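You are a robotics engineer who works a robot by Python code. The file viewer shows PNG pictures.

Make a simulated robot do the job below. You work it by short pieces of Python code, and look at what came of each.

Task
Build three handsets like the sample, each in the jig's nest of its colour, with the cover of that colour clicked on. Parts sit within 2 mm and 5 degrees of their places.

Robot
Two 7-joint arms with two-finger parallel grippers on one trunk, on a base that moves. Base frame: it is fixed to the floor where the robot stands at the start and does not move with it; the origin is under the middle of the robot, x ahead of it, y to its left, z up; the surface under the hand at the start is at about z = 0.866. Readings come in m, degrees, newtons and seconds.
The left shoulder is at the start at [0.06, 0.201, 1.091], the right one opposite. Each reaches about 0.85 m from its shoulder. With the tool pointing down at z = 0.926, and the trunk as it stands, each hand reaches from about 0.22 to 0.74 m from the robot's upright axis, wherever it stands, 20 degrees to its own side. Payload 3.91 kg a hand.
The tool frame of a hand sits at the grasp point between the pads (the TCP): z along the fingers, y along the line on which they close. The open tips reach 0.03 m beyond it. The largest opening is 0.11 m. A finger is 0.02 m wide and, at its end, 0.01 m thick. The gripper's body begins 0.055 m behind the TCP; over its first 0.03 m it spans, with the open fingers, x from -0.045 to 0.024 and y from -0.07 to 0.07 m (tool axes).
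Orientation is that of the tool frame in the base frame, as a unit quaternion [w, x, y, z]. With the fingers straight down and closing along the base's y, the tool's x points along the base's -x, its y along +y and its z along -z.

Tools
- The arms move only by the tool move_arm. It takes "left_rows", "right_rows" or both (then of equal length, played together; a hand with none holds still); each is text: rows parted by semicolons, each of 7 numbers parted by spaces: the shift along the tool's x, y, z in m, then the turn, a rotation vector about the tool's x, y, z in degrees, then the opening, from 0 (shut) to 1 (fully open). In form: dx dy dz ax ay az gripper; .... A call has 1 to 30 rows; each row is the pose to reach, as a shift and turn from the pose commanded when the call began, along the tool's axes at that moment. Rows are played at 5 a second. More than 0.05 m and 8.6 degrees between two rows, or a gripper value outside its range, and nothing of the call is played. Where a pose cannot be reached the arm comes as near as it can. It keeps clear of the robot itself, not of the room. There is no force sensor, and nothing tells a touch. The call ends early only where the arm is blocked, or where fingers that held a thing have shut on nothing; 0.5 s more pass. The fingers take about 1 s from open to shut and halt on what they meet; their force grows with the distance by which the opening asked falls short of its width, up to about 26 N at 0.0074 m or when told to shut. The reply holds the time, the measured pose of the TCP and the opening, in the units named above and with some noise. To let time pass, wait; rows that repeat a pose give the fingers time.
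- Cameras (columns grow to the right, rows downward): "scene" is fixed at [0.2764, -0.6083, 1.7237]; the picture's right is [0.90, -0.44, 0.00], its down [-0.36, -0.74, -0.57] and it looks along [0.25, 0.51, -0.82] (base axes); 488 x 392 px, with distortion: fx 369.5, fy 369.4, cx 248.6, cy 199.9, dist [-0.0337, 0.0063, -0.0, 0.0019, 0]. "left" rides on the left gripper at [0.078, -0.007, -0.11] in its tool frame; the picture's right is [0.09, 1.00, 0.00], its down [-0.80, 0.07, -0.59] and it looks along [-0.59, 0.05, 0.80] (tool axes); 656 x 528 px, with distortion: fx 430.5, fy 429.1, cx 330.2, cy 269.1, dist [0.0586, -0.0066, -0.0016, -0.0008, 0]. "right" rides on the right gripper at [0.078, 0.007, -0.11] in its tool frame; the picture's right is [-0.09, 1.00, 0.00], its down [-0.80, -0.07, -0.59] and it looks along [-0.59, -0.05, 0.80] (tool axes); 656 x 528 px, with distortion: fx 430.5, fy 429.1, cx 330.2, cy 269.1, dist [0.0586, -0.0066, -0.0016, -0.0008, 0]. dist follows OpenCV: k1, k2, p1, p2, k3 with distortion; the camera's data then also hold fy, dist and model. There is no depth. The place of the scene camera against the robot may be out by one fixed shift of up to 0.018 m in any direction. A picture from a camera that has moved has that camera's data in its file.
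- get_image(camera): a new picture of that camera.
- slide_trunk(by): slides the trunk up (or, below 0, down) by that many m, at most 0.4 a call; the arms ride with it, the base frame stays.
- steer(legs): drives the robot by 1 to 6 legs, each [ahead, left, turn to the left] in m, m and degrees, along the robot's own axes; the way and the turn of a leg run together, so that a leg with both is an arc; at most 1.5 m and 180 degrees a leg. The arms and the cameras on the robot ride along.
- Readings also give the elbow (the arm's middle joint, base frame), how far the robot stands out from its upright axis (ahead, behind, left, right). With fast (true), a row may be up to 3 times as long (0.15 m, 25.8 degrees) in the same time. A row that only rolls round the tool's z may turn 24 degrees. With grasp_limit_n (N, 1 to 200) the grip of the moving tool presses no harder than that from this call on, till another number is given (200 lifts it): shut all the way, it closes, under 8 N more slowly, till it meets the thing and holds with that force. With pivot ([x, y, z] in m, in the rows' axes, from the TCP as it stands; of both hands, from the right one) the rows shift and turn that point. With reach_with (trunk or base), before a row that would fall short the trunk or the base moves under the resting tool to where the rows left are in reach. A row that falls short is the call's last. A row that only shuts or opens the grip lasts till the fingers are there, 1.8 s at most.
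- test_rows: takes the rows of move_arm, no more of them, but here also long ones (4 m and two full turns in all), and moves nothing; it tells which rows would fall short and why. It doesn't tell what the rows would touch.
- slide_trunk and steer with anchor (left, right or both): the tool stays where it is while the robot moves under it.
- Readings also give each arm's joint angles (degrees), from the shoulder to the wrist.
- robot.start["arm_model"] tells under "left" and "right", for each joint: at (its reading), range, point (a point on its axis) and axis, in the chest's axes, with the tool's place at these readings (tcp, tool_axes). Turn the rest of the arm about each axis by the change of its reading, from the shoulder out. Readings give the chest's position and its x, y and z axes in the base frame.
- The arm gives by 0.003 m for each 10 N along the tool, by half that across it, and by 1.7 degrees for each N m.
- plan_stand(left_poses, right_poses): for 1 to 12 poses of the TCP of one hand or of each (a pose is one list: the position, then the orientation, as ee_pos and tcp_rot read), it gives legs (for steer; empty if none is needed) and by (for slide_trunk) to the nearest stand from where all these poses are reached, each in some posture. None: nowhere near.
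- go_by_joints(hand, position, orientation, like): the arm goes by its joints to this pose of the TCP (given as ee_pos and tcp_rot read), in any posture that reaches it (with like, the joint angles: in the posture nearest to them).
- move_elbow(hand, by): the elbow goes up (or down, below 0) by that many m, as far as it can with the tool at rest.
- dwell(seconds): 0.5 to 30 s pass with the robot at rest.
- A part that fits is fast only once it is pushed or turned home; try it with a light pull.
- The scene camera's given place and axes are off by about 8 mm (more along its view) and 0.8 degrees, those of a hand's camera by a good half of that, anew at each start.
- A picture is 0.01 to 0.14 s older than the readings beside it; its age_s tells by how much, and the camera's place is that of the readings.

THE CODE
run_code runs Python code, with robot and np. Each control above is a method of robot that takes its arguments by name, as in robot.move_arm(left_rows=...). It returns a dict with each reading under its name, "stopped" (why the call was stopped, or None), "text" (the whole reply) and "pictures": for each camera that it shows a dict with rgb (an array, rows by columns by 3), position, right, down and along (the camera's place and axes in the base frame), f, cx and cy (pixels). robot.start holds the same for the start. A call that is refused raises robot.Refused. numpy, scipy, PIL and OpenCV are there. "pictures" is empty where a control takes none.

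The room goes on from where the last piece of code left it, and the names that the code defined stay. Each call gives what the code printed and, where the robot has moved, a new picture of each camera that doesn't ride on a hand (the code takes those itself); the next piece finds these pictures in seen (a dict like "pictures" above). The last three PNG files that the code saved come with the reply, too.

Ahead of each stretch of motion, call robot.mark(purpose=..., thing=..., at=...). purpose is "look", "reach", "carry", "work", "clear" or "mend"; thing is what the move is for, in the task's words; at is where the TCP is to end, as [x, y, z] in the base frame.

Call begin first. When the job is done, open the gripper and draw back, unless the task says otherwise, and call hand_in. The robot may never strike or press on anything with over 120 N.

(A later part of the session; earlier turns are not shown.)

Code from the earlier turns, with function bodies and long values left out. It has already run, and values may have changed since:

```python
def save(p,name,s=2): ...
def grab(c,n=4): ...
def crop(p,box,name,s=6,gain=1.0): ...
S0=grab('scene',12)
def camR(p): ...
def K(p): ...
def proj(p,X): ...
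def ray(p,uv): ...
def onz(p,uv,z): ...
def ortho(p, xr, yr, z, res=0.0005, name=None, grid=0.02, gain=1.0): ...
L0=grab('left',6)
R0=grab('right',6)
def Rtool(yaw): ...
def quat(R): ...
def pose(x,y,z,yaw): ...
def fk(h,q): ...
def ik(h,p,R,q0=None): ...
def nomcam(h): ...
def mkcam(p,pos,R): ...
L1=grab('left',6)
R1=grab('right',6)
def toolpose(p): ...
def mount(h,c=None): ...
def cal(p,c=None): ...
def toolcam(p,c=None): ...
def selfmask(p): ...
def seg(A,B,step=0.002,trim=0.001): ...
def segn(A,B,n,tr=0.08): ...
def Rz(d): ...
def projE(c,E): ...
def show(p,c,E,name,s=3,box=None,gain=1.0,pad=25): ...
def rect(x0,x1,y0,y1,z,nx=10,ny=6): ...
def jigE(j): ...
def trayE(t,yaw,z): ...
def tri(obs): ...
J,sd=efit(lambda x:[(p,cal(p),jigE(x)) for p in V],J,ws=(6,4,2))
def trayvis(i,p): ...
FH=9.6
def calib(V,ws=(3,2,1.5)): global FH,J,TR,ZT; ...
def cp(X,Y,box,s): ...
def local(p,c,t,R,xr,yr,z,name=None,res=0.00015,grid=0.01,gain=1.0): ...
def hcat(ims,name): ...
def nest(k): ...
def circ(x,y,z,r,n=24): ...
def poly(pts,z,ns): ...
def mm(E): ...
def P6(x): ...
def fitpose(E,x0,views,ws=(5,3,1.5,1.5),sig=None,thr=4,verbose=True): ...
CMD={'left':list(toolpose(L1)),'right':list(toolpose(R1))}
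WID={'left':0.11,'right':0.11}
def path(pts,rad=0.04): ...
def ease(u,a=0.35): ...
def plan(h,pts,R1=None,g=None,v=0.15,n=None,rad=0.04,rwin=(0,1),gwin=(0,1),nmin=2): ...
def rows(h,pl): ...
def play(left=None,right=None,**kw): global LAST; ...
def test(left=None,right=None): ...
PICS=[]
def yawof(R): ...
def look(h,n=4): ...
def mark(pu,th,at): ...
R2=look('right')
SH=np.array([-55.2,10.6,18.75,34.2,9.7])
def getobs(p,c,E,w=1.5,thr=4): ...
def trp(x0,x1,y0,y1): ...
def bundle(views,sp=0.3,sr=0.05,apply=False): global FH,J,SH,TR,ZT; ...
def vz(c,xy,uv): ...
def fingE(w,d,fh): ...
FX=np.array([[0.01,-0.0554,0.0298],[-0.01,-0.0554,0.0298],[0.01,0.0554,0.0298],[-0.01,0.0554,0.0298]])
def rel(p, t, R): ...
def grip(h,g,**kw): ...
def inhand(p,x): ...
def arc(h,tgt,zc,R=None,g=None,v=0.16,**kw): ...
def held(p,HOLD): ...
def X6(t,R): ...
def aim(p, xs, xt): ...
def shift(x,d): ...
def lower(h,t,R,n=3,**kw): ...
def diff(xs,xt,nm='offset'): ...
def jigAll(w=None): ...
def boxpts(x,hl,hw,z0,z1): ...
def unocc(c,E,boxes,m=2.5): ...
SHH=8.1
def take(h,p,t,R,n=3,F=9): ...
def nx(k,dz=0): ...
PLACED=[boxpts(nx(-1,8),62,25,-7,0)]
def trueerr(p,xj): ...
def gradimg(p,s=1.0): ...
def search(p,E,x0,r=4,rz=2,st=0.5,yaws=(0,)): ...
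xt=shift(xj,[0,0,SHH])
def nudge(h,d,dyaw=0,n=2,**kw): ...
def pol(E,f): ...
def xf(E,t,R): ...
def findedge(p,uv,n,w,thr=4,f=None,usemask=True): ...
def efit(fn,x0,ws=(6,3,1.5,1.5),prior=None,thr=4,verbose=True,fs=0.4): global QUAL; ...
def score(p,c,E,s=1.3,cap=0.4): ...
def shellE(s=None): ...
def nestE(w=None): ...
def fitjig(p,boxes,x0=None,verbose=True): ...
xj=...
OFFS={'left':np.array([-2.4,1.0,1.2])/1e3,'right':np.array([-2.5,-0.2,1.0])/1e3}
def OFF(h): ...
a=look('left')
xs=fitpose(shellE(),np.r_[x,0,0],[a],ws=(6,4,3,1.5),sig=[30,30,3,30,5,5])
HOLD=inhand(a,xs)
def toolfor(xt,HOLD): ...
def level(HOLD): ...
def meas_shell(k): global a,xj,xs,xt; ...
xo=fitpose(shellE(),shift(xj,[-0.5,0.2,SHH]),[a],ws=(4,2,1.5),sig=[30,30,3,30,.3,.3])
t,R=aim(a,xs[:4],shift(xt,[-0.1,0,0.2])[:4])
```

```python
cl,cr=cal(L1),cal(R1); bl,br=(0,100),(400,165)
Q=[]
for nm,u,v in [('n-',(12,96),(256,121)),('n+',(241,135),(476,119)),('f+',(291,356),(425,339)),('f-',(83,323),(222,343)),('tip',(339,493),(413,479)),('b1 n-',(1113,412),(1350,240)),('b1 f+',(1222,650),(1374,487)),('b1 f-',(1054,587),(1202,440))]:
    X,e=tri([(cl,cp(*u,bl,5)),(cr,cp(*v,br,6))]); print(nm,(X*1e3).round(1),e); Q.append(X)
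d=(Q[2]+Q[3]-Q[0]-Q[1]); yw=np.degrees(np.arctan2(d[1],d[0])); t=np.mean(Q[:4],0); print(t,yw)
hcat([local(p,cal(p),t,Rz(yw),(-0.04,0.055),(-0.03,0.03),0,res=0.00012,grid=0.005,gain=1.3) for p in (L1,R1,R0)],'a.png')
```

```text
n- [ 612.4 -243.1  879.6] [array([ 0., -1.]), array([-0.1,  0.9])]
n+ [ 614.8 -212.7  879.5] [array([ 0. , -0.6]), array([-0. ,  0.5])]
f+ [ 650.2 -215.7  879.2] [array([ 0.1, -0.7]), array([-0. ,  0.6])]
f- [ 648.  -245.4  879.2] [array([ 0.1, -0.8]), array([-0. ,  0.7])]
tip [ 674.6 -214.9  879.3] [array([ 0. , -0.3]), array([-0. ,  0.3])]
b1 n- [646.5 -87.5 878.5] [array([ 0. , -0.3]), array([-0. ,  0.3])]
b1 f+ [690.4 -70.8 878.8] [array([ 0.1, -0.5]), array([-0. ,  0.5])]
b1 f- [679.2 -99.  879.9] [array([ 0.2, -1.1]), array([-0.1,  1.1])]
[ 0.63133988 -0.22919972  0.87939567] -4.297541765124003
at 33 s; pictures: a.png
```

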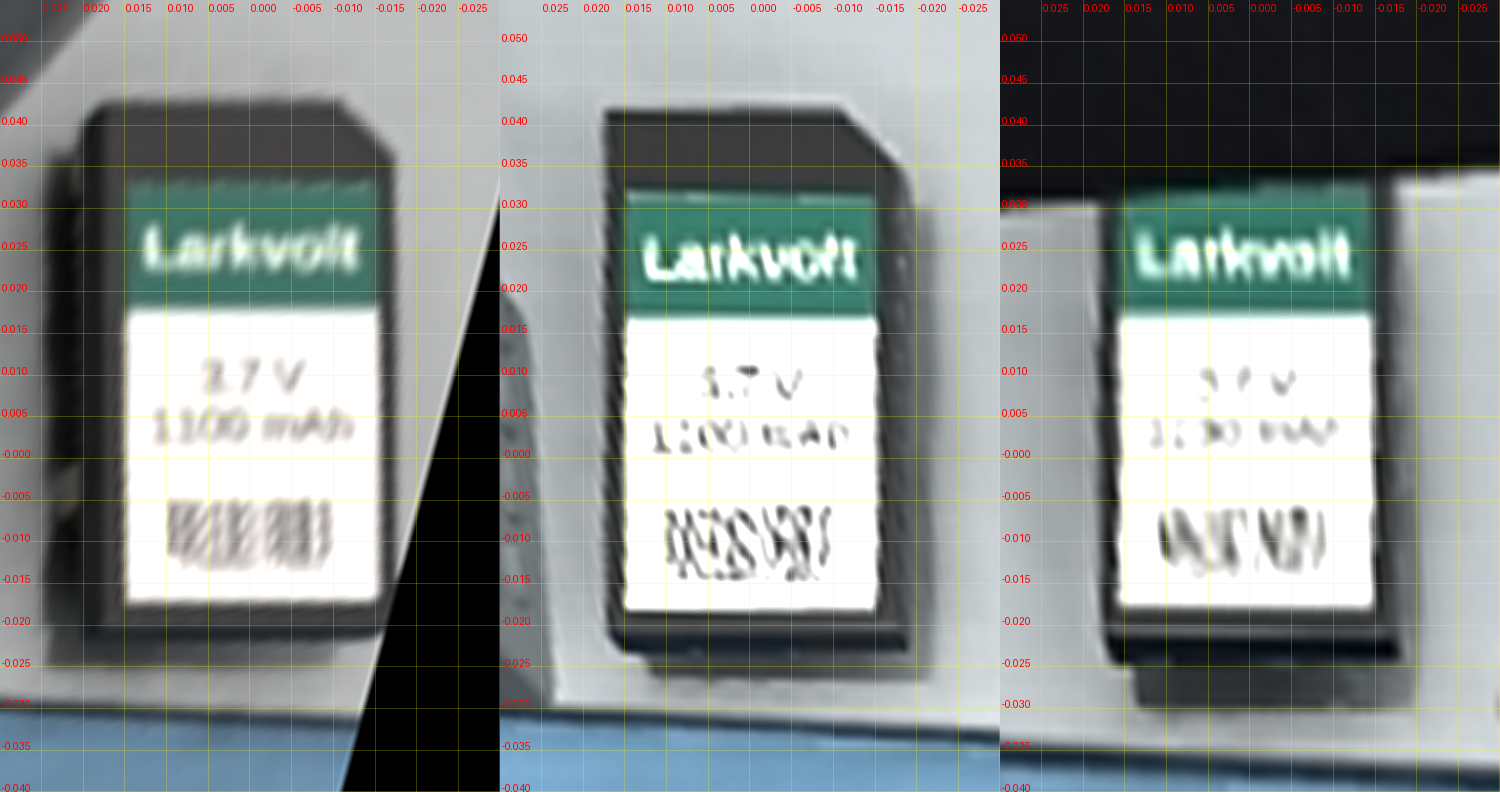

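```python
BATE=mm(np.vstack([pol(rect(-28.3,6.8,-15,15,0,18,14),1),pol(segn((31.5,-10.5,0),(31.5,17.5,0),12),0),pol(segn((24.5,-17.5,0),(31.5,-10.5,0),4),0),pol(segn((7,-15,0),(21.5,-15,0),6),1),pol(segn((21.5,15,0),(7,15,0),6),1)]))
BP=[None]*3
for i,x0 in enumerate([[678.6,-83.5,879.3,-21],[668,-159,879.3,-26],[642,-230,879.3,-4.3]]):
    vs=[L1,R1,R0] if i else [L1,R1]
    x0=search(R0 if i==1 else L1,BATE,x0,r=6,rz=0,st=1,yaws=(-4,-2,0,2,4))
    BP[i]=fitpose(BATE,x0,vs,ws=(4,3,2),sig=[30,30,1,30])
SPK=mm(pol(circ(0,0,0,6.9,32),-1))
for nm,obs in [('s1',[(cl,cp(1142,858,bl,5)),(S0,cp(1010,613,(185,100),8))]),('s3',[(cr,cp(182,691,br,6)),(cal(R2),cp(455,446,(600,215),14))])]:
    print(nm,tri(obs))
KP=[onz(cl,cp(1142,858,bl,5),0.879)[0]*1e3,onz(cr,cp(705,730,br,6),0.879)[0]*1e3]; print(KP)
show(R0,cal(R0),np.vstack([xf(BATE,*P6(x)) for x in BP]),'a.png')
# boards
bb=(310,150)
A=tri([(cl,cp(282,160,bb,5)),(cal(L0),cp(88,1106,(295,95),6))]); B=tri([(cl,cp(392,189,bb,5)),(cal(L0),cp(202,1132,(295,95),6))]); print(A,B)
zb=0.8755
for u,v in (((337,174),(278,328)),((797,321),(728,464))):
    p1,p2=onz(cl,cp(*u,bb,5),zb)[0],onz(cl,cp(*v,bb,5),zb)[0]; d=p2-p1; yw=np.degrees(np.arctan2(d[1],d[0])); print(p1,yw,np.linalg.norm(d))
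    if u[0]==337: local(L1,cl,p1+Rz(yw)@[0.045,0,0],Rz(yw),(-0.07,0.07),(-0.03,0.03),0,'b.png',res=0.00012,grid=0.005,gain=1.3)
```

```text
n [92, 24] inl 103 med [0.19, 0.65] [678.7  -82.66 879.4  -19.35] sd [0.31 0.17 0.43 0.6 ]
n [3, 4, 27] inl 32 med [0.32, 0.55, 0.22] [ 668.61 -165.12  879.89  -23.34] sd [0.73 0.55 0.62 1.56]
n [84, 92, 69] inl 210 med [0.35, 0.24, 0.37] [ 641.78 -229.99  879.76   -4.33] sd [0.21 0.11 0.21 0.41]
s1 (array([ 0.73425098, -0.0864193 ,  0.88234548]), [array([-0.3, -1.8]), array([ 0.4, -0.5])])
s3 (array([ 0.71860128, -0.24617544,  0.87176339]), [array([-0. , -0.1]), array([0. , 0.2])])
[array([738.91345796, -87.0119537 , 879.        ]), array([ 728.96156043, -162.22591074,  879.        ])]
(array([0.63805772, 0.03167068, 0.87103741]), [array([0.2, 0.1]), array([-0.2, -0.1])]) (array([0.64136245, 0.05101676, 0.87147582]), [array([0.2, 0.1]), array([-0.1, -0.1])])
[0.63757458 0.0404451  0.8755    ] -10.480113719716618 0.030542638211404204
[0.65777609 0.12485144 0.8755    ] -7.236299722866648 0.03049351703483256
at 33 s; pictures: a.png, b.png
```

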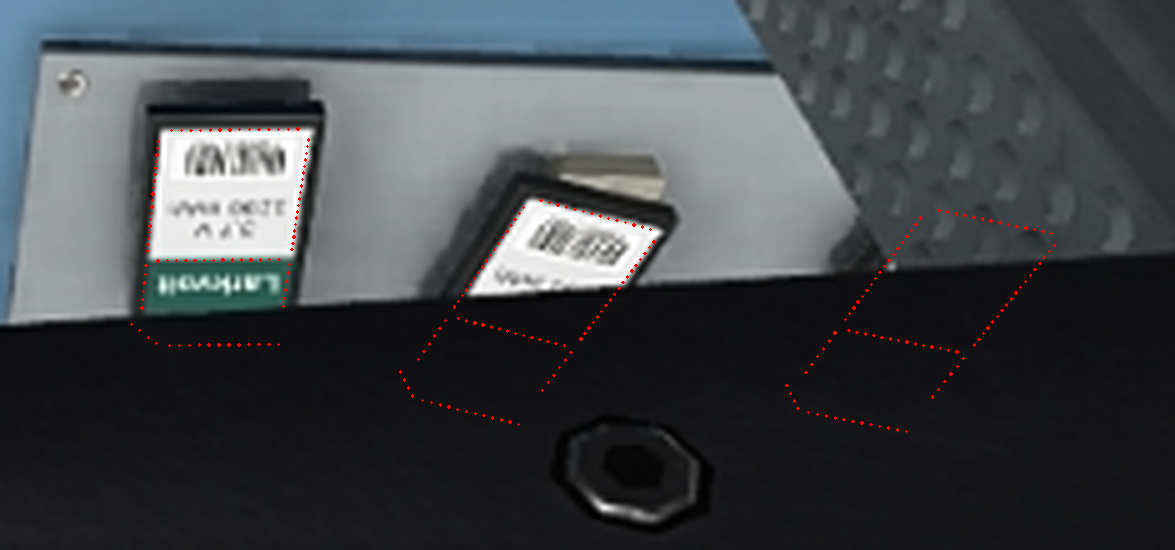

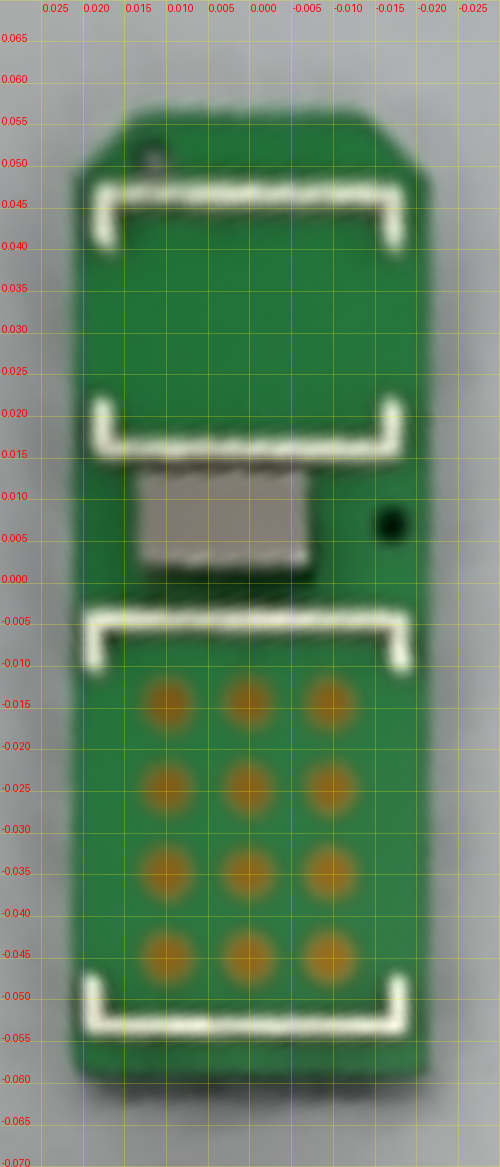

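```python
BD=np.array([-28.65,10.15,9.8,3.2, 23.1,17.3, 31.2,14.1,16.2, 2.0,2.0, 58,21])
def frameE(xc,hl,hw,th,z,leg=5):
    E=[]
    for s in(-1,1):
        E+=[pol(segn((xc+s*hl,-hw,z),(xc+s*hl,hw,z),12),-s),pol(segn((xc+s*(hl+th),-hw,z),(xc+s*(hl+th),hw,z),12),s)]
        for q in(-1,1):
            E+=[pol(segn((xc+s*(hl-leg),q*hw,z),(xc+s*hl,q*hw,z),3,0.25),s*q),pol(segn((xc+s*(hl-leg),q*(hw+th),z),(xc+s*(hl+th),q*(hw+th),z),4,0.2),-s*q)]
    return np.vstack(E)
def boardE(b=None,dots=True):
    b=BD if b is None else b; E=[]
    if dots: E+=[pol(circ(b[0]+(i-1.5)*b[1],k*b[2],0,b[3],10),0) for i in range(4) for k in(-1,0,1)]
    E+=[frameE(b[0],b[4],b[5],b[9],b[10]),frameE(b[6],b[7],b[8],b[9],b[10])]
    return mm(np.vstack(E))
CP=[]
for x0 in ([680.7,32.3,875.5,-10.5],[701.3,119.2,875.5,-7.2],[709,181,875.5,-6]):
    x0=search(L1,boardE(),x0,r=6,rz=0,st=1,yaws=(-2,0,2)); CP.append(fitpose(boardE(),x0,[L0,L1],ws=(3,2,1.5),sig=[30,30,1,30]))
show(L1,cl,np.vstack([xf(boardE(),*P6(x)) for x in CP]),'a.png')
x=BP[2]; tr=x[:3]/1e3+[0,0,0.030+0.012]; tl=CP[2][:3]/1e3+[0,0,0.030+0.02]
pl=arc('left',tl,0.96,Rtool(CP[2][3]),0.053,v=0.14); pr=arc('right',tr,0.97,Rtool(x[3]),0.046,n=len(pl),gwin=(0,0.7))
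test(pl,pr)
```

```text
n [196, 272] inl 385 med [0.44, 0.25] [681.52  32.72 874.05 -10.82] sd [0.3  0.13 0.47 0.19]
n [133, 263] inl 309 med [0.42, 0.31] [701.96 119.88 874.46  -7.69] sd [0.38 0.25 0.57 0.22]
n [112, 43] inl 113 med [0.26, 0.4] [709.04 183.37 875.13  -7.94] sd [0.86 0.54 0.96 0.31]
every row is in reach
at 33 s; pictures: scene, a.png
```

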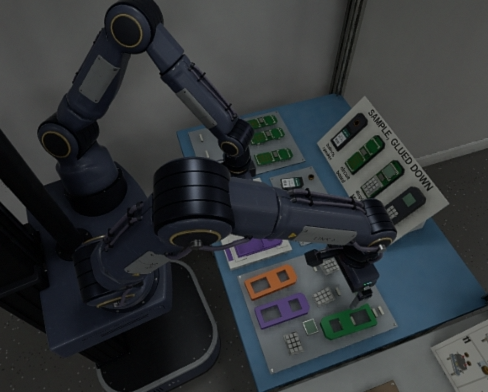

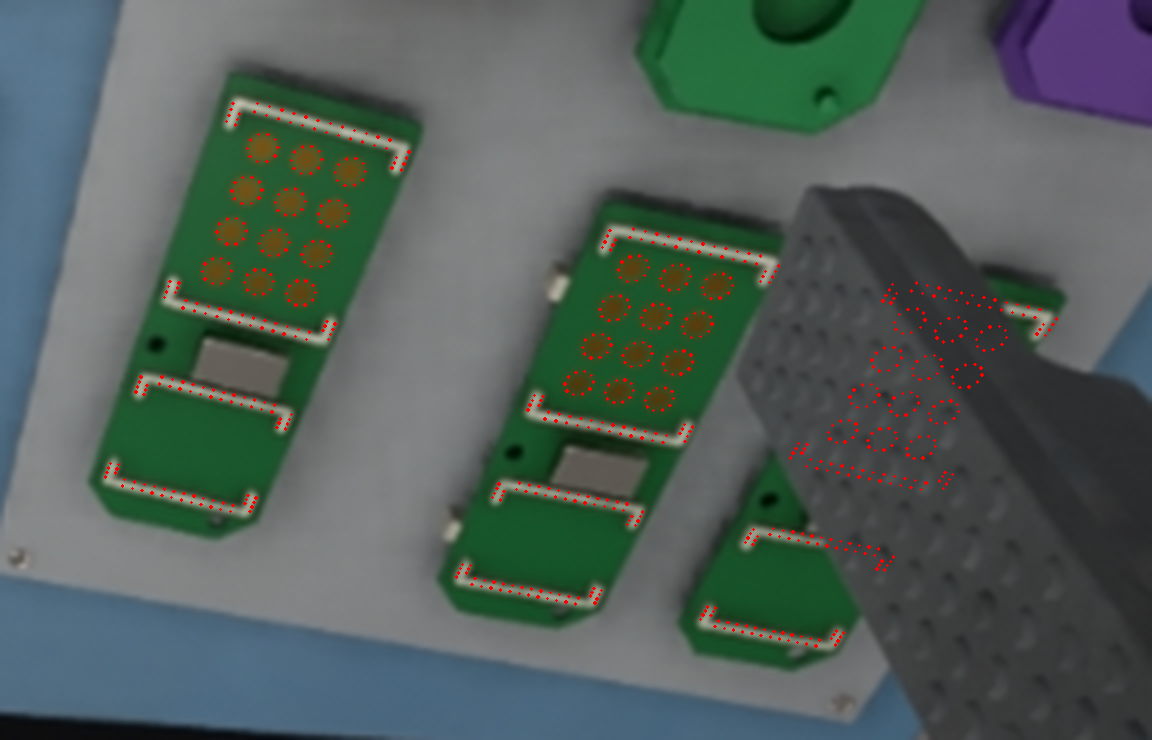

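```python
mark('reach','battery',tr-[0,0,0.015])
play(pl,pr)
a=look('right'); LB=look('left')
x=fitpose(BATE,search(a,BATE,BP[2]),[a],ws=(4,3,2,1.5),sig=[30,30,3,30]); inhand(a,x)
show(a,cal(a),xf(BATE,*P6(x)),'a.png',2,(0,0,656,360),1.3)
local(a,cal(a),*P6(x),(-0.04,0.04),(-0.03,0.03),0,'b.png',res=0.0001,grid=0.005,gain=1.8)
crop(LB,(0,0,656,360),'c.png',2,1.8)
```

```text
left t 36.8 cmd [711.4 182.4 923.9] read [0.7089, 0.1837, 0.9251] w 0.0546 j [-1.5, 53.0, -4.4, 67.9, -19.1, 60.0, 0.6]
right t 36.8 cmd [ 644.3 -229.8  920.8] read [0.6427, -0.2276, 0.9232] w 0.0459 j [-11.7, 45.8, -13.0, 86.7, -14.5, 49.8, 16.5]
pic 23 right tool [ 643.21 -228.38  922.56] yaw -4.50 err [-1.07  1.41  1.8 ] [-0.23 -0.15 -0.17]
pic 24 left tool [708.58 183.37 924.24] yaw -7.90 err [-2.87  1.    0.31] [-0.14 -0.09  0.04]
n [92] inl 64 med [0.14] [ 642.9  -230.33  877.93   -4.24] sd [0.19 0.08 0.5  0.24]
in hand (fwd,left,up from tip)  [ -0.29  -1.8  -14.63] rot [0.22 0.17 0.27]
at 37 s; pictures: scene, a.png, b.png, c.png
```

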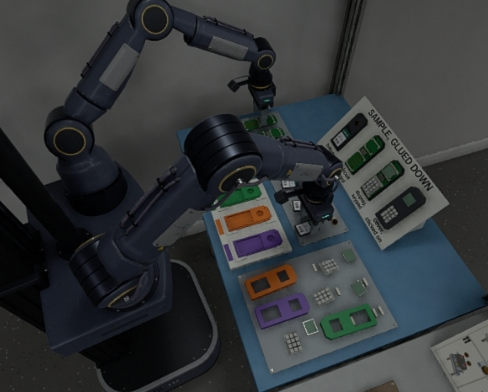

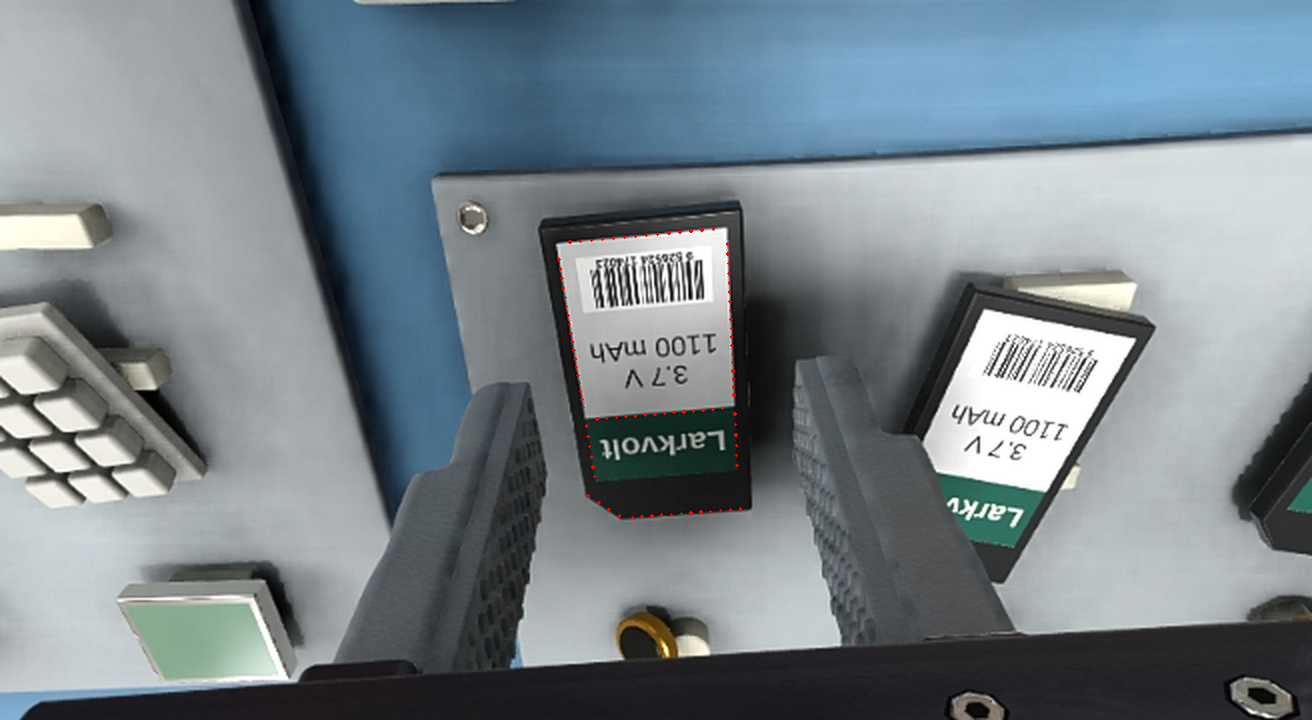

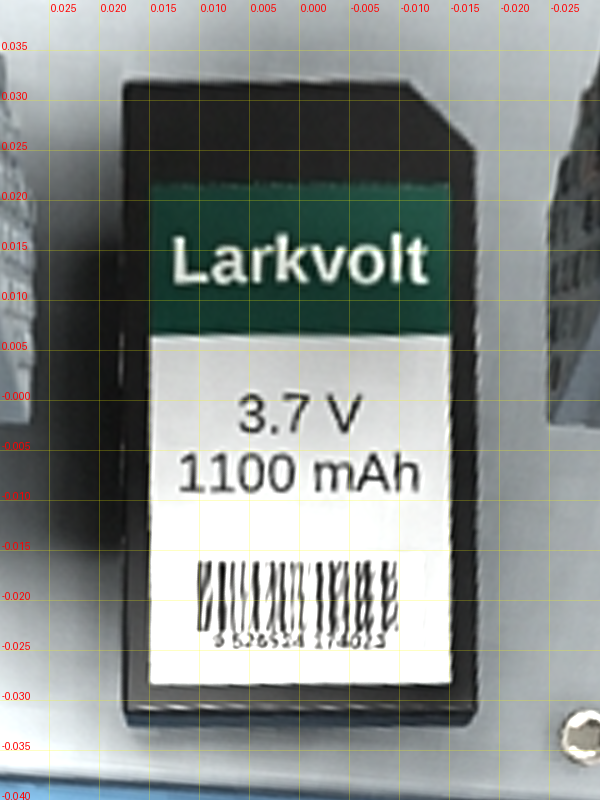

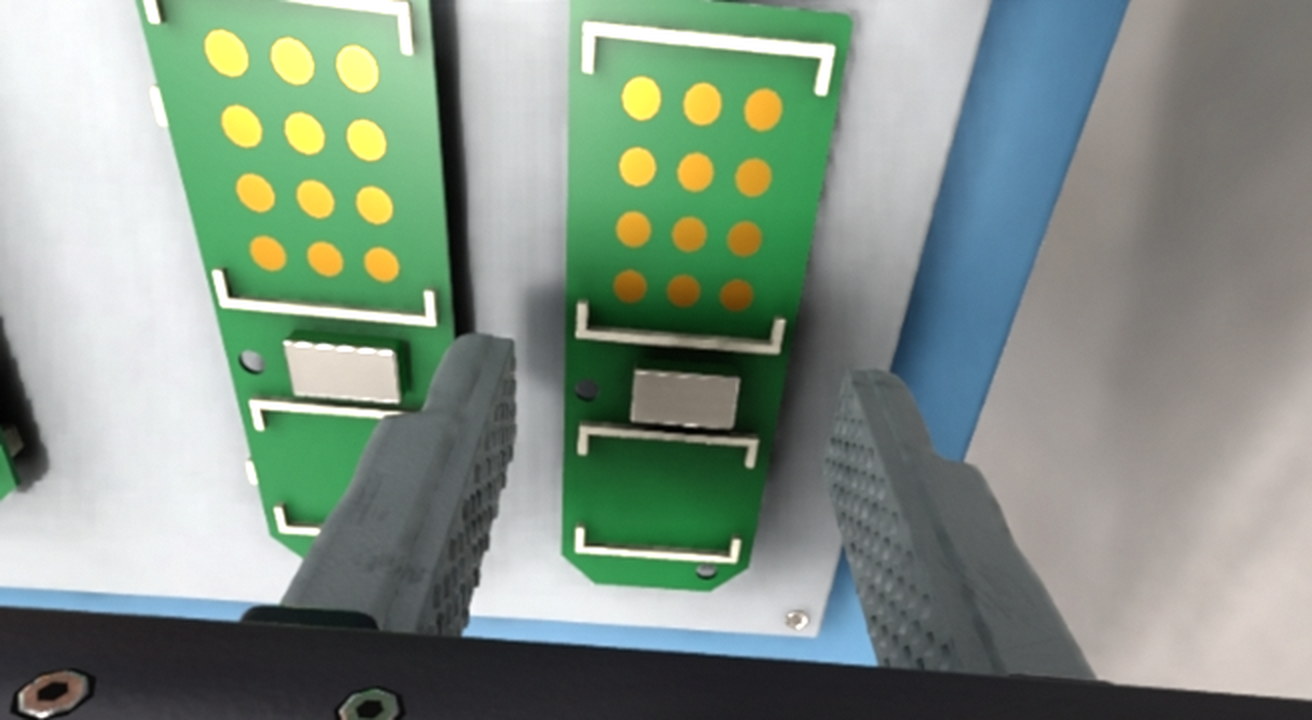

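```python
BATE=mm(np.vstack([pol(rect(-28.75,6.15,-15,15,0,18,14),1),pol(segn((31.45,-10.5,0),(31.45,17.5,0),12),0),pol(segn((24.5,-17.5,0),(31.45,-10.6,0),4),0),pol(segn((7,-15,0),(21,-15,0),6),1),pol(segn((21,15,0),(7,15,0),6),1),pol(segn((21.2,-15,0),(21.2,15,0),10),1)]))
RB=a
x=fitpose(BATE,x,[a],ws=(3,2,1.5),sig=[30,30,3,30]); inhand(a,x)
BP[1]=fitpose(BATE,np.r_[BP[1],0,0],[a],ws=(6,4,3,2,1.5),sig=[30,30,3,30,5,5])
def down(h,p,t,R,n=3):
    t,R=rel(p,t,R); p0=CMD[h][0]; ax=R[:,2]; d=(t-p0)@ax
    return play(**{h:plan(h,[t-ax*d*0.7,t],R,n=n,rwin=(0,0.5),rad=abs(d)*0.3)})
down('right',a,x[:3]/1e3+[0,0,0.030-0.003],Rtool(x[3]))
a=look('right'); xs=fitpose(BATE,np.r_[x,0,0],[a],ws=(8,5,3,1.5),sig=[30,30,3,30,5,5]); inhand(a,xs)
show(a,cal(a),xf(BATE,*P6(xs)),'a.png',2,(0,0,656,360),1.3)
```

```text
n [102] inl 102 med [0.1] [ 643.37 -230.37  877.84   -4.25] sd [0.17 0.07 0.34 0.23]
in hand (fwd,left,up from tip)  [  0.18  -1.8  -14.72] rot [0.22 0.17 0.25]
n [46] inl 46 med [0.06] [ 670.49 -165.14  878.32  -21.2    -0.08    0.37] sd [0.9  0.65 1.64 0.49 1.2  0.95]
right t 37.7 cmd [ 644.4 -231.8  903. ] read [0.6413, -0.2319, 0.9042] w 0.0459 j [-10.0, 47.5, -12.5, 86.8, -14.2, 47.8, 15.2]
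pic 25 right tool [ 642.05 -230.55  904.67] yaw -4.01 err [-2.39  1.24  1.63] [ 0.24 -0.05  0.07]
n [102] inl 102 med [0.13] [ 642.53 -229.57  877.96   -4.2     0.02   -0.28] sd [0.23 0.07 0.44 0.22 0.85 0.43]
in hand (fwd,left,up from tip)  [0.48 0.79 3.28] rot [-0.44 -0.41 -0.19]
at 38 s; pictures: scene, a.png
```

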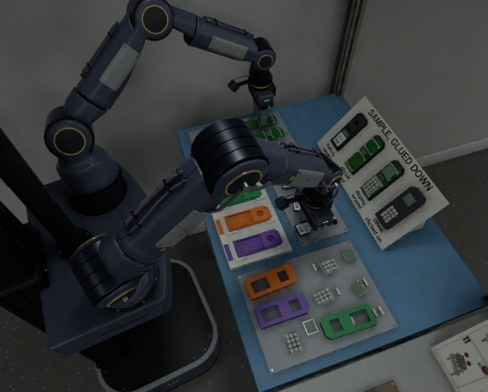

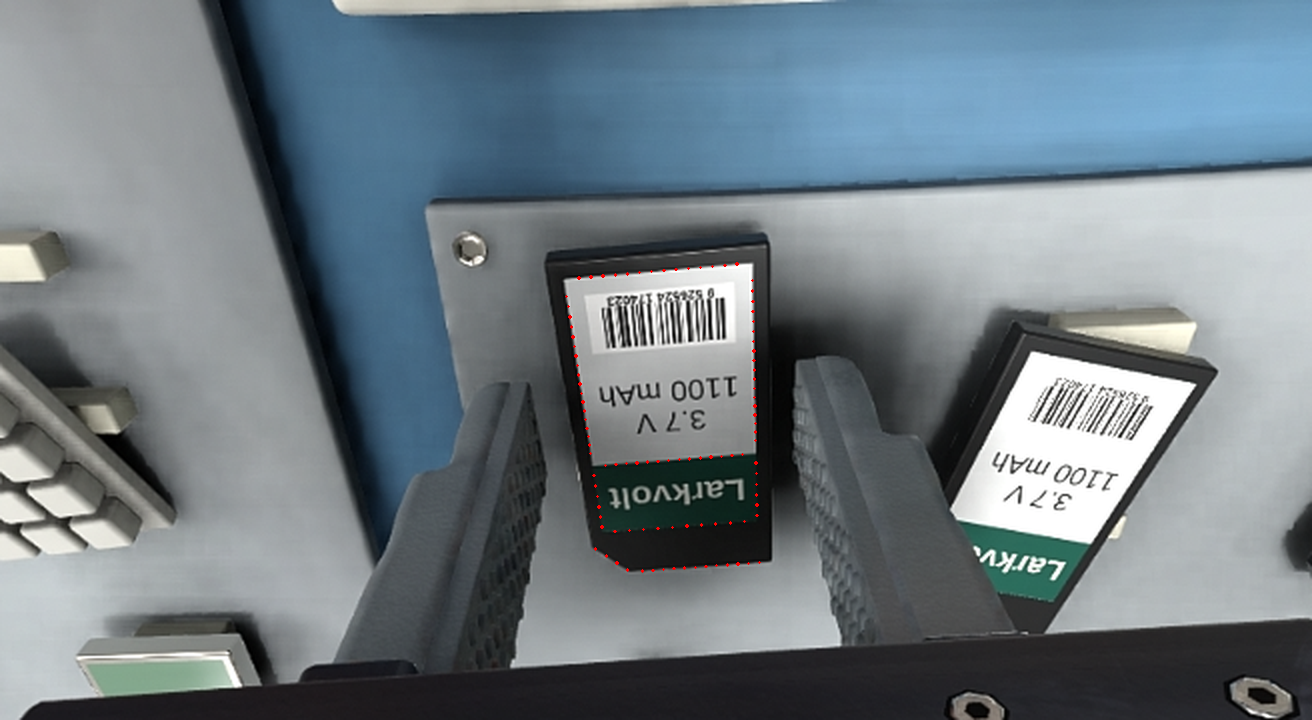

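```python
grip('right',0,grasp_limit_n=9)
a=look('right'); xs=fitpose(BATE,xs,[a],ws=(8,5,3,1.5),sig=[30,30,3,30,5,5]); HOLD=inhand(a,xs)
assert abs(WID['right']-0.035)<0.0012
SO={-1:[0.03,-0.52,0.12],0:[-0.54,0.23,0.1],1:[-0.44,-0.62,0.18]}
def shellpose(k,xj=None):
    xj=np.r_[J[:4],0,0] if xj is None else xj; y=shift(xj,[SO[k][0],80*k+SO[k][1],SHH]); y[3]+=SO[k][2]; return y
BAY=(SH[0]+SH[1])/2
OFFS['right']=np.array([-2.0,0.8,1.5])/1e3
t,R=toolfor(shift(shellpose(-1),[BAY,0,5+5]),level(HOLD)); mark('carry','battery',t-[0,0,0.006])
play(right=arc('right',t,0.945,R,v=0.10))
a=look('right'); xs=fitpose(BATE,held(a,HOLD),[a],ws=(6,3,1.5),sig=[30,30,3,30,5,5]); HOLD=inhand(a,xs)
crop(a,(0,0,656,360),'a.png',2,1.5)
```

```text
right t 39.5 cmd [ 644.4 -231.8  903. ] read [0.6412, -0.2307, 0.9059] w 0.0356 j [-10.2, 47.6, -12.5, 86.8, -14.3, 47.8, 15.4]
pic 26 right tool [ 642.07 -229.69  904.39] yaw -4.04 err [-2.37  2.09  1.35] [0.04 0.04 0.03]
n [102] inl 102 med [0.12] [ 642.74 -229.75  877.48   -4.06    0.01   -0.28] sd [0.23 0.07 0.45 0.22 0.85 0.43]
in hand (fwd,left,up from tip)  [ 0.77 -0.13  3.1 ] rot [-0.25 -0.48 -0.02]
right t 42.2 cmd [ 482.4 -211.1  916.7] read [0.4803, -0.2113, 0.9188] w 0.0356 j [-22.8, 30.4, -18.5, 122.6, -20.7, 32.1, 31.8]
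pic 27 right tool [ 479.72 -210.61  918.66] yaw -7.29 err [-2.67  0.53  1.98] [-0.18 -0.01 -0.16]
n [102] inl 102 med [0.11] [ 480.48 -210.91  891.73   -7.31   -0.46   -0.45] sd [0.23 0.08 0.44 0.22 0.83 0.43]
in hand (fwd,left,up from tip)  [ 0.78 -0.12  3.07] rot [-0.29 -0.43 -0.02]
at 42 s; pictures: scene, a.png
```

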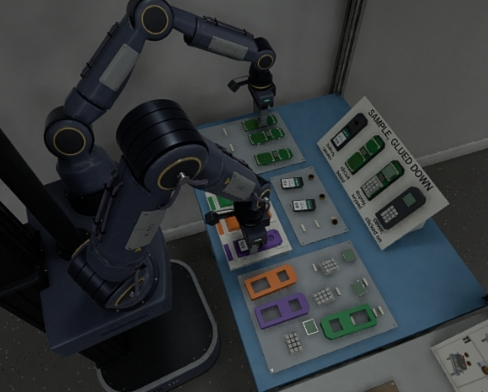

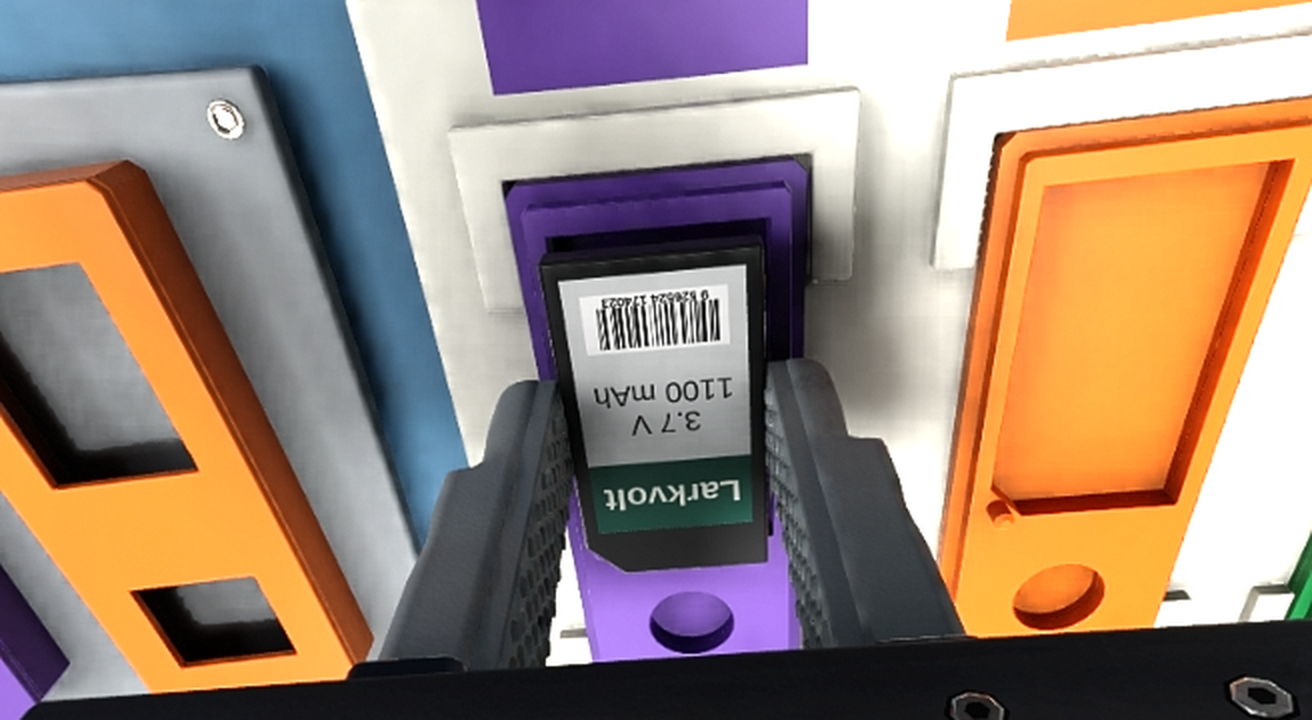

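```python
SMALL=mm(pol(rect(-87.4,-74.6,-24.9,24.9,0,5,16),-1))
STACK={-1:[],0:[],1:[]}   # parts in each nest
def nestparts(k,xj):
    # edges and occluding boxes of what lies in nest k (world, for jig pose xj)
    s=shellpose(k,xj); E=shellE(); B=[]
    if 'speaker' in STACK[k]: E=E[:-32]
    if 'cover' in STACK[k]: return xf(COVE,*P6(shift(s,[0,0,COVZ]))),[boxpts(s,62,25,-8,COVZ)]
    if 'board' in STACK[k]:
        b=boardpose(k,xj); E=boardE()
        if 'keypad' in STACK[k]: E=E[120:]
        return xf(E,*P6(b)),[boxpts(s,62,25,-8,4)]
    return xf(E,*P6(s)),[boxpts(s,62,25,-8,-3.5),boxpts(s,59,22,-4,0)]
def sceneE(c,xj,boxes,m):
    Ej=xf(np.vstack([jigAll()]+[xf(SMALL,np.array([0,0.08*k,0]),np.eye(3)) for k in(-1,0,1)]),*P6(xj))
    Es=[nestparts(k,xj) for k in(-1,0,1)]
    Ej=Ej[unocc(c,Ej,sum([b for e,b in Es],[]),2.5)]; E=np.vstack([Ej]+[e for e,b in Es]); E=E[unocc(c,E,boxes,m)]
    t,R=P6(xj); return xf(E,-R.T@t,R.T)
def fitscene(p,boxes,verbose=True):
    c=cal(p); x0=np.r_[J[:4],0,0]; x=search(p,sceneE(c,x0,boxes,7),x0,r=4,rz=3,st=0.8)
    E=sceneE(c,x,boxes,3); x=fitpose(E,x,[p],ws=(6,4,3,2,1.5),sig=[5,5,5,1,1,1],verbose=verbose); p['E']=xf(E,*P6(x)); p['xj']=x
    if verbose: trueerr(p,x)
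    return x
def fitown(p,E,x0,boxes,sig=(1,1,0.15,0.3,0.01,0.01),ws=(3,2,1.5)):
    ok=unocc(cal(p),xf(E,*P6(x0)),boxes,3); x=fitpose(E[ok],x0,[p],ws=ws,sig=sig); diff(x,x0,'own vs stored'); return x
def meas_bat(k,free=False):
    global a,xs,xj,xt,xsh
    a=look('right'); x0=held(a,HOLD)
    if free: x0=search(a,BATE,shift(x0,[0,0,-4]),r=3,rz=3,st=0.75)
    xs=fitpose(BATE,x0,[a],ws=(6,4,2,1.5),sig=[30,30,3,30,5,5]); inhand(a,xs); B=[boxpts(xs,31.7,17.8,-5,0)]
    xj=fitscene(a,B); xsh=fitown(a,shellE(),shellpose(k,xj),B); xt=shift(xsh,[BAY,0,0]); return diff(xs,xt)
meas_bat(-1); show(a,cal(a),a['E'],'a.png',2,(0,0,656,360),1.3)
```

```text
pic 28 right tool [ 479.72 -210.61  918.66] yaw -7.29 err [-2.67  0.53  1.98] [-0.18 -0.01 -0.16]
n [102] inl 102 med [0.1] [ 480.46 -210.91  891.75   -7.31   -0.46   -0.44] sd [0.23 0.08 0.44 0.22 0.82 0.43]
in hand (fwd,left,up from tip)  [ 0.77 -0.12  3.09] rot [-0.28 -0.41 -0.02]
n [266] inl 212 med [0.22] [ 512.28 -132.48  873.67   -7.19    0.25    0.09] sd [0.08 0.07 0.12 0.06 0.12 0.12]
true-cmd [-2.18 -0.15  1.81]
n [50] inl 50 med [0.16] [ 502.15 -212.67  881.41   -6.99    0.25    0.09] sd [0.09 0.11 0.14 0.14 0.01 0.01]
own vs stored [-0.06 -0.27  0.  ] rot [-0.    0.    0.08]
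offset [ 0.05 -0.85 10.31] rot [-0.71 -0.53 -0.32]
at 42 s; pictures: a.png
```

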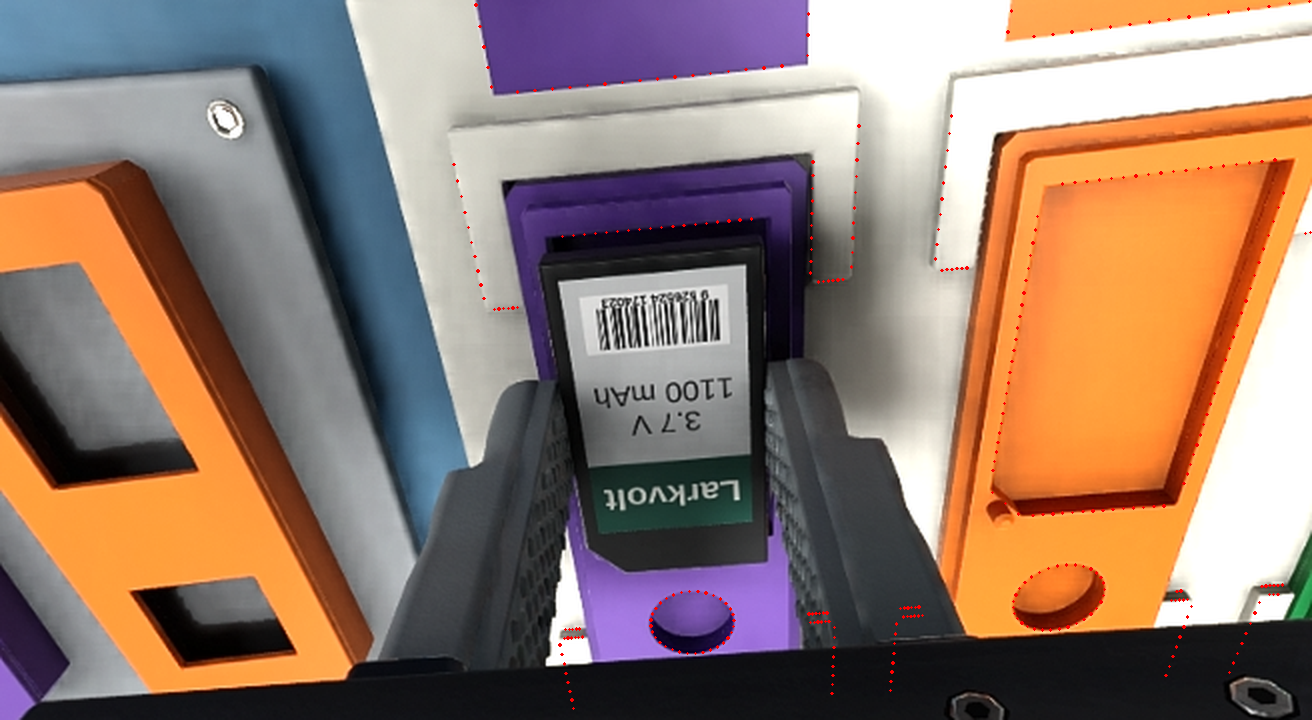

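```python
def tipdepth(): return 30-HOLD[0][2]*1e3
t,R=aim(a,xs[:4],shift(xt,[0,0,tipdepth()+0.3])[:4])
lower('right',t,R,3)
meas_bat(-1); crop(a,(200,50,460,340),'a.png',4,1.8)
```

```text
right t 43.0 cmd [ 482.4 -210.3  909.7] read [0.4799, -0.2097, 0.9124] w 0.0356 j [-22.6, 31.6, -18.4, 122.6, -20.8, 31.1, 31.6]
pic 29 right tool [ 480.56 -208.44  912.97] yaw -6.81 err [-1.87  1.82  3.23] [-0.22 -0.01  0.01]
n [102] inl 100 med [0.1] [ 481.31 -208.76  886.06   -6.83   -0.54   -0.42] sd [0.23 0.07 0.44 0.23 0.88 0.43]
in hand (fwd,left,up from tip)  [ 0.77 -0.13  3.09] rot [-0.32 -0.38 -0.02]
n [222] inl 199 med [0.21] [ 512.99 -132.08  873.49   -7.15    0.35    0.14] sd [0.08 0.06 0.11 0.06 0.14 0.14]
true-cmd [-2.15  0.82  3.35]
n [17] inl 17 med [0.12] [ 503.01 -212.12  881.1    -7.04    0.35    0.14] sd [0.24 0.25 0.15 0.3  0.01 0.01]
own vs stored [ 0.01 -0.1   0.  ] rot [ 0.   -0.   -0.01]
offset [-0.15  0.71  4.9 ] rot [-0.89 -0.55  0.2 ]
at 43 s; pictures: scene, a.png
```

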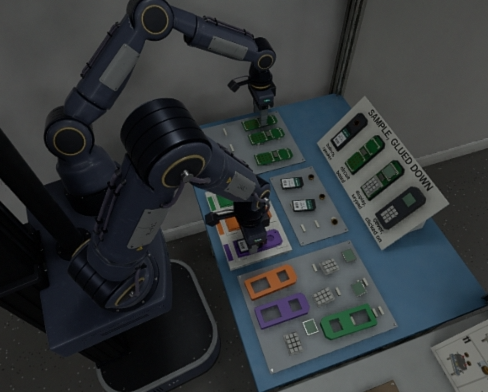

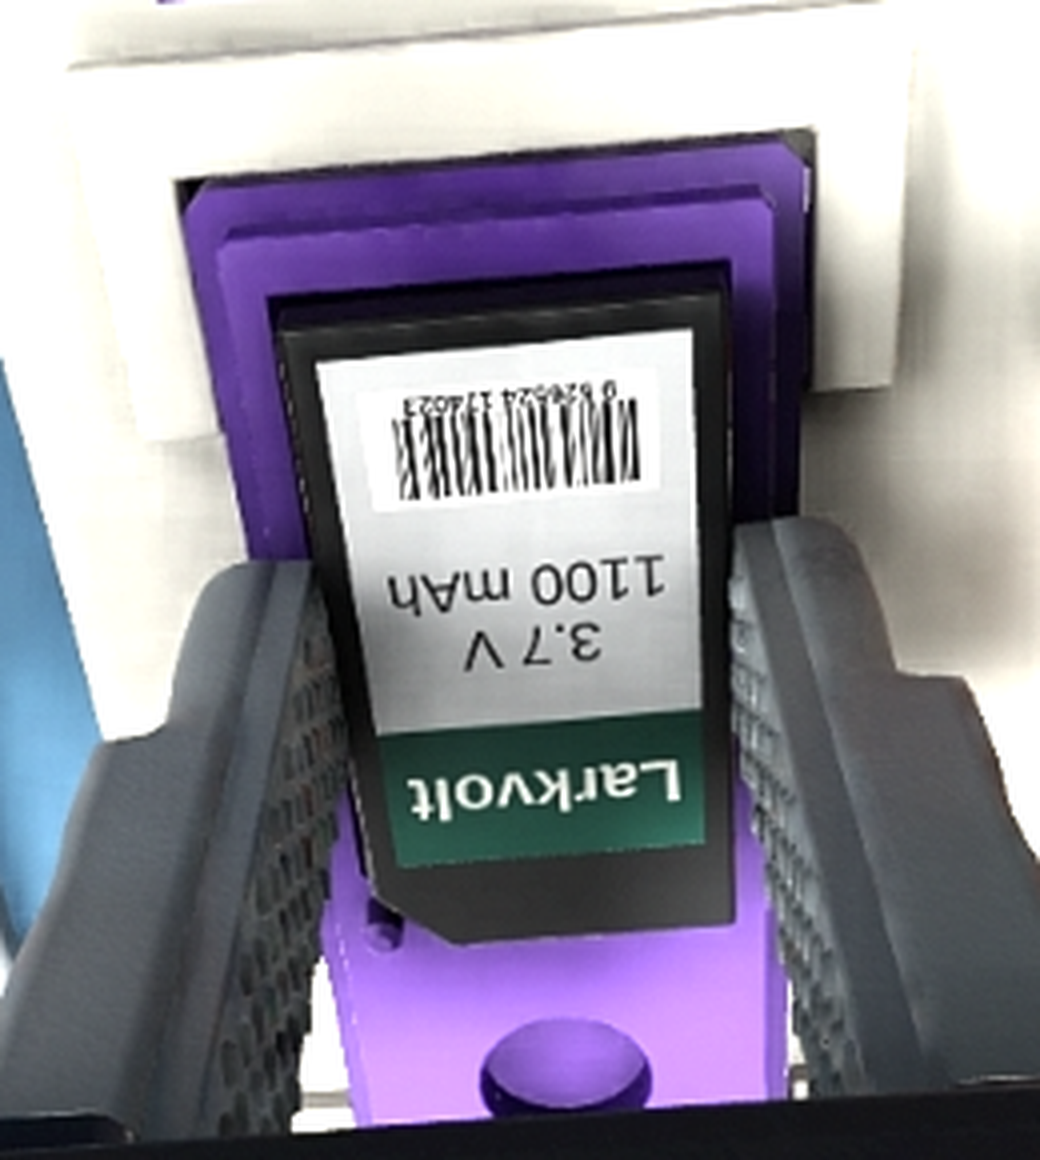

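```python
nudge('right',[0.1,-0.7,-0.2])
meas_bat(-1); crop(a,(200,50,460,340),'a.png',3,1.8)
```

```text
right t 43.5 cmd [ 482.4 -211.   909.5] read [0.4798, -0.2098, 0.9123] w 0.0356 j [-22.5, 31.5, -18.4, 122.7, -20.8, 31.0, 31.5]
pic 30 right tool [ 480.5  -208.55  912.84] yaw -6.82 err [-1.94  2.42  3.3 ] [-0.11 -0.08  0.  ]
n [102] inl 100 med [0.1] [ 481.29 -208.82  885.92   -6.84   -0.41   -0.48] sd [0.23 0.08 0.44 0.23 0.88 0.43]
in hand (fwd,left,up from tip)  [ 0.77 -0.12  3.08] rot [-0.31 -0.38 -0.03]
n [222] inl 193 med [0.22] [ 512.99 -132.15  873.39   -7.14    0.4     0.14] sd [0.08 0.07 0.11 0.06 0.13 0.14]
true-cmd [-2.23  1.53  3.59]
n [17] inl 17 med [0.1] [ 503.01 -212.15  880.93   -7.03    0.4     0.14] sd [0.24 0.25 0.15 0.3  0.01 0.01]
own vs stored [-0.01 -0.05  0.  ] rot [ 0. -0. -0.]
offset [-0.17  0.69  4.94] rot [-0.81 -0.62  0.18]
at 44 s; pictures: scene, a.png
```

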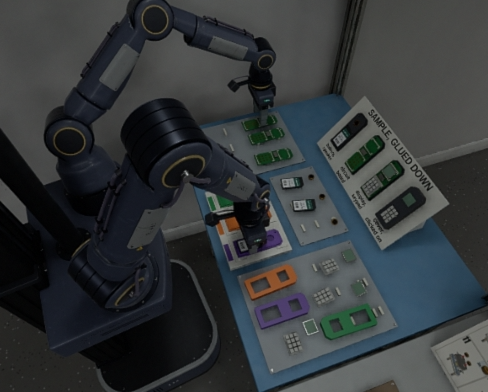

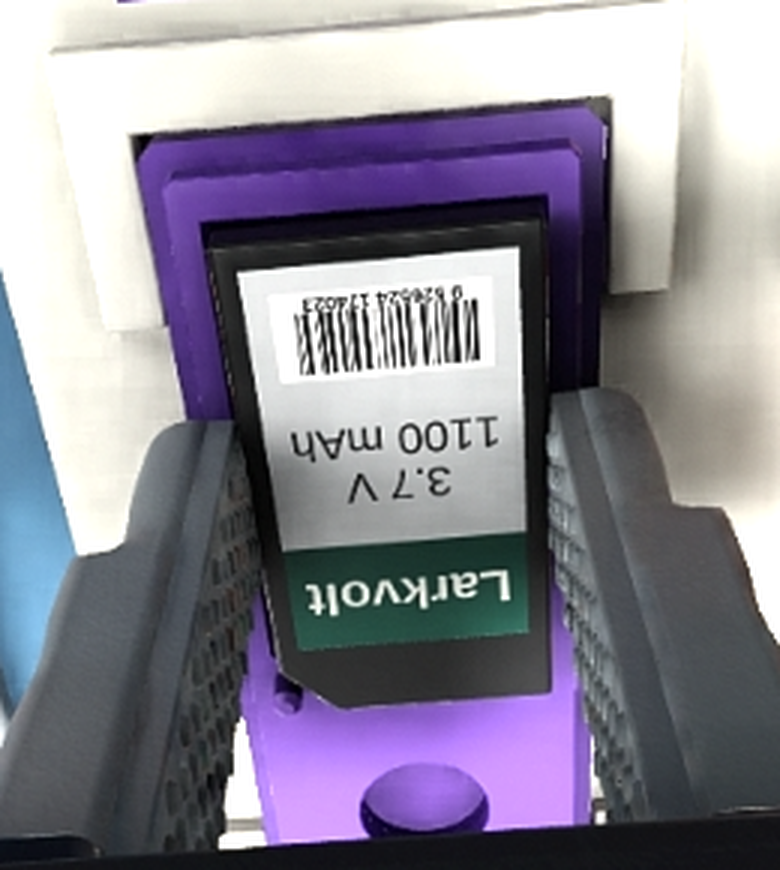

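```python
p=PICS[25]; F=FX.copy(); F[:,0]*=FH/10; F[:,1]=np.sign(F[:,1])*(p['w']/2+0.0004)
show(p,toolcam(p),np.c_[F,F],'a.png',7,(230,165,440,250),1.5)
im1=local(a,cal(a),*P6(xsh),(-0.066,0.02),(-0.03,0.03),0,res=0.00008,grid=0.005,gain=3)
im2=local(a,cal(a),*P6(xsh),(-0.066,0.02),(-0.03,0.03),0.0049,res=0.00008,grid=0.005,gain=3)
hcat([im1,im2],'b.png')
```

```text
at 44 s; pictures: a.png, b.png
```

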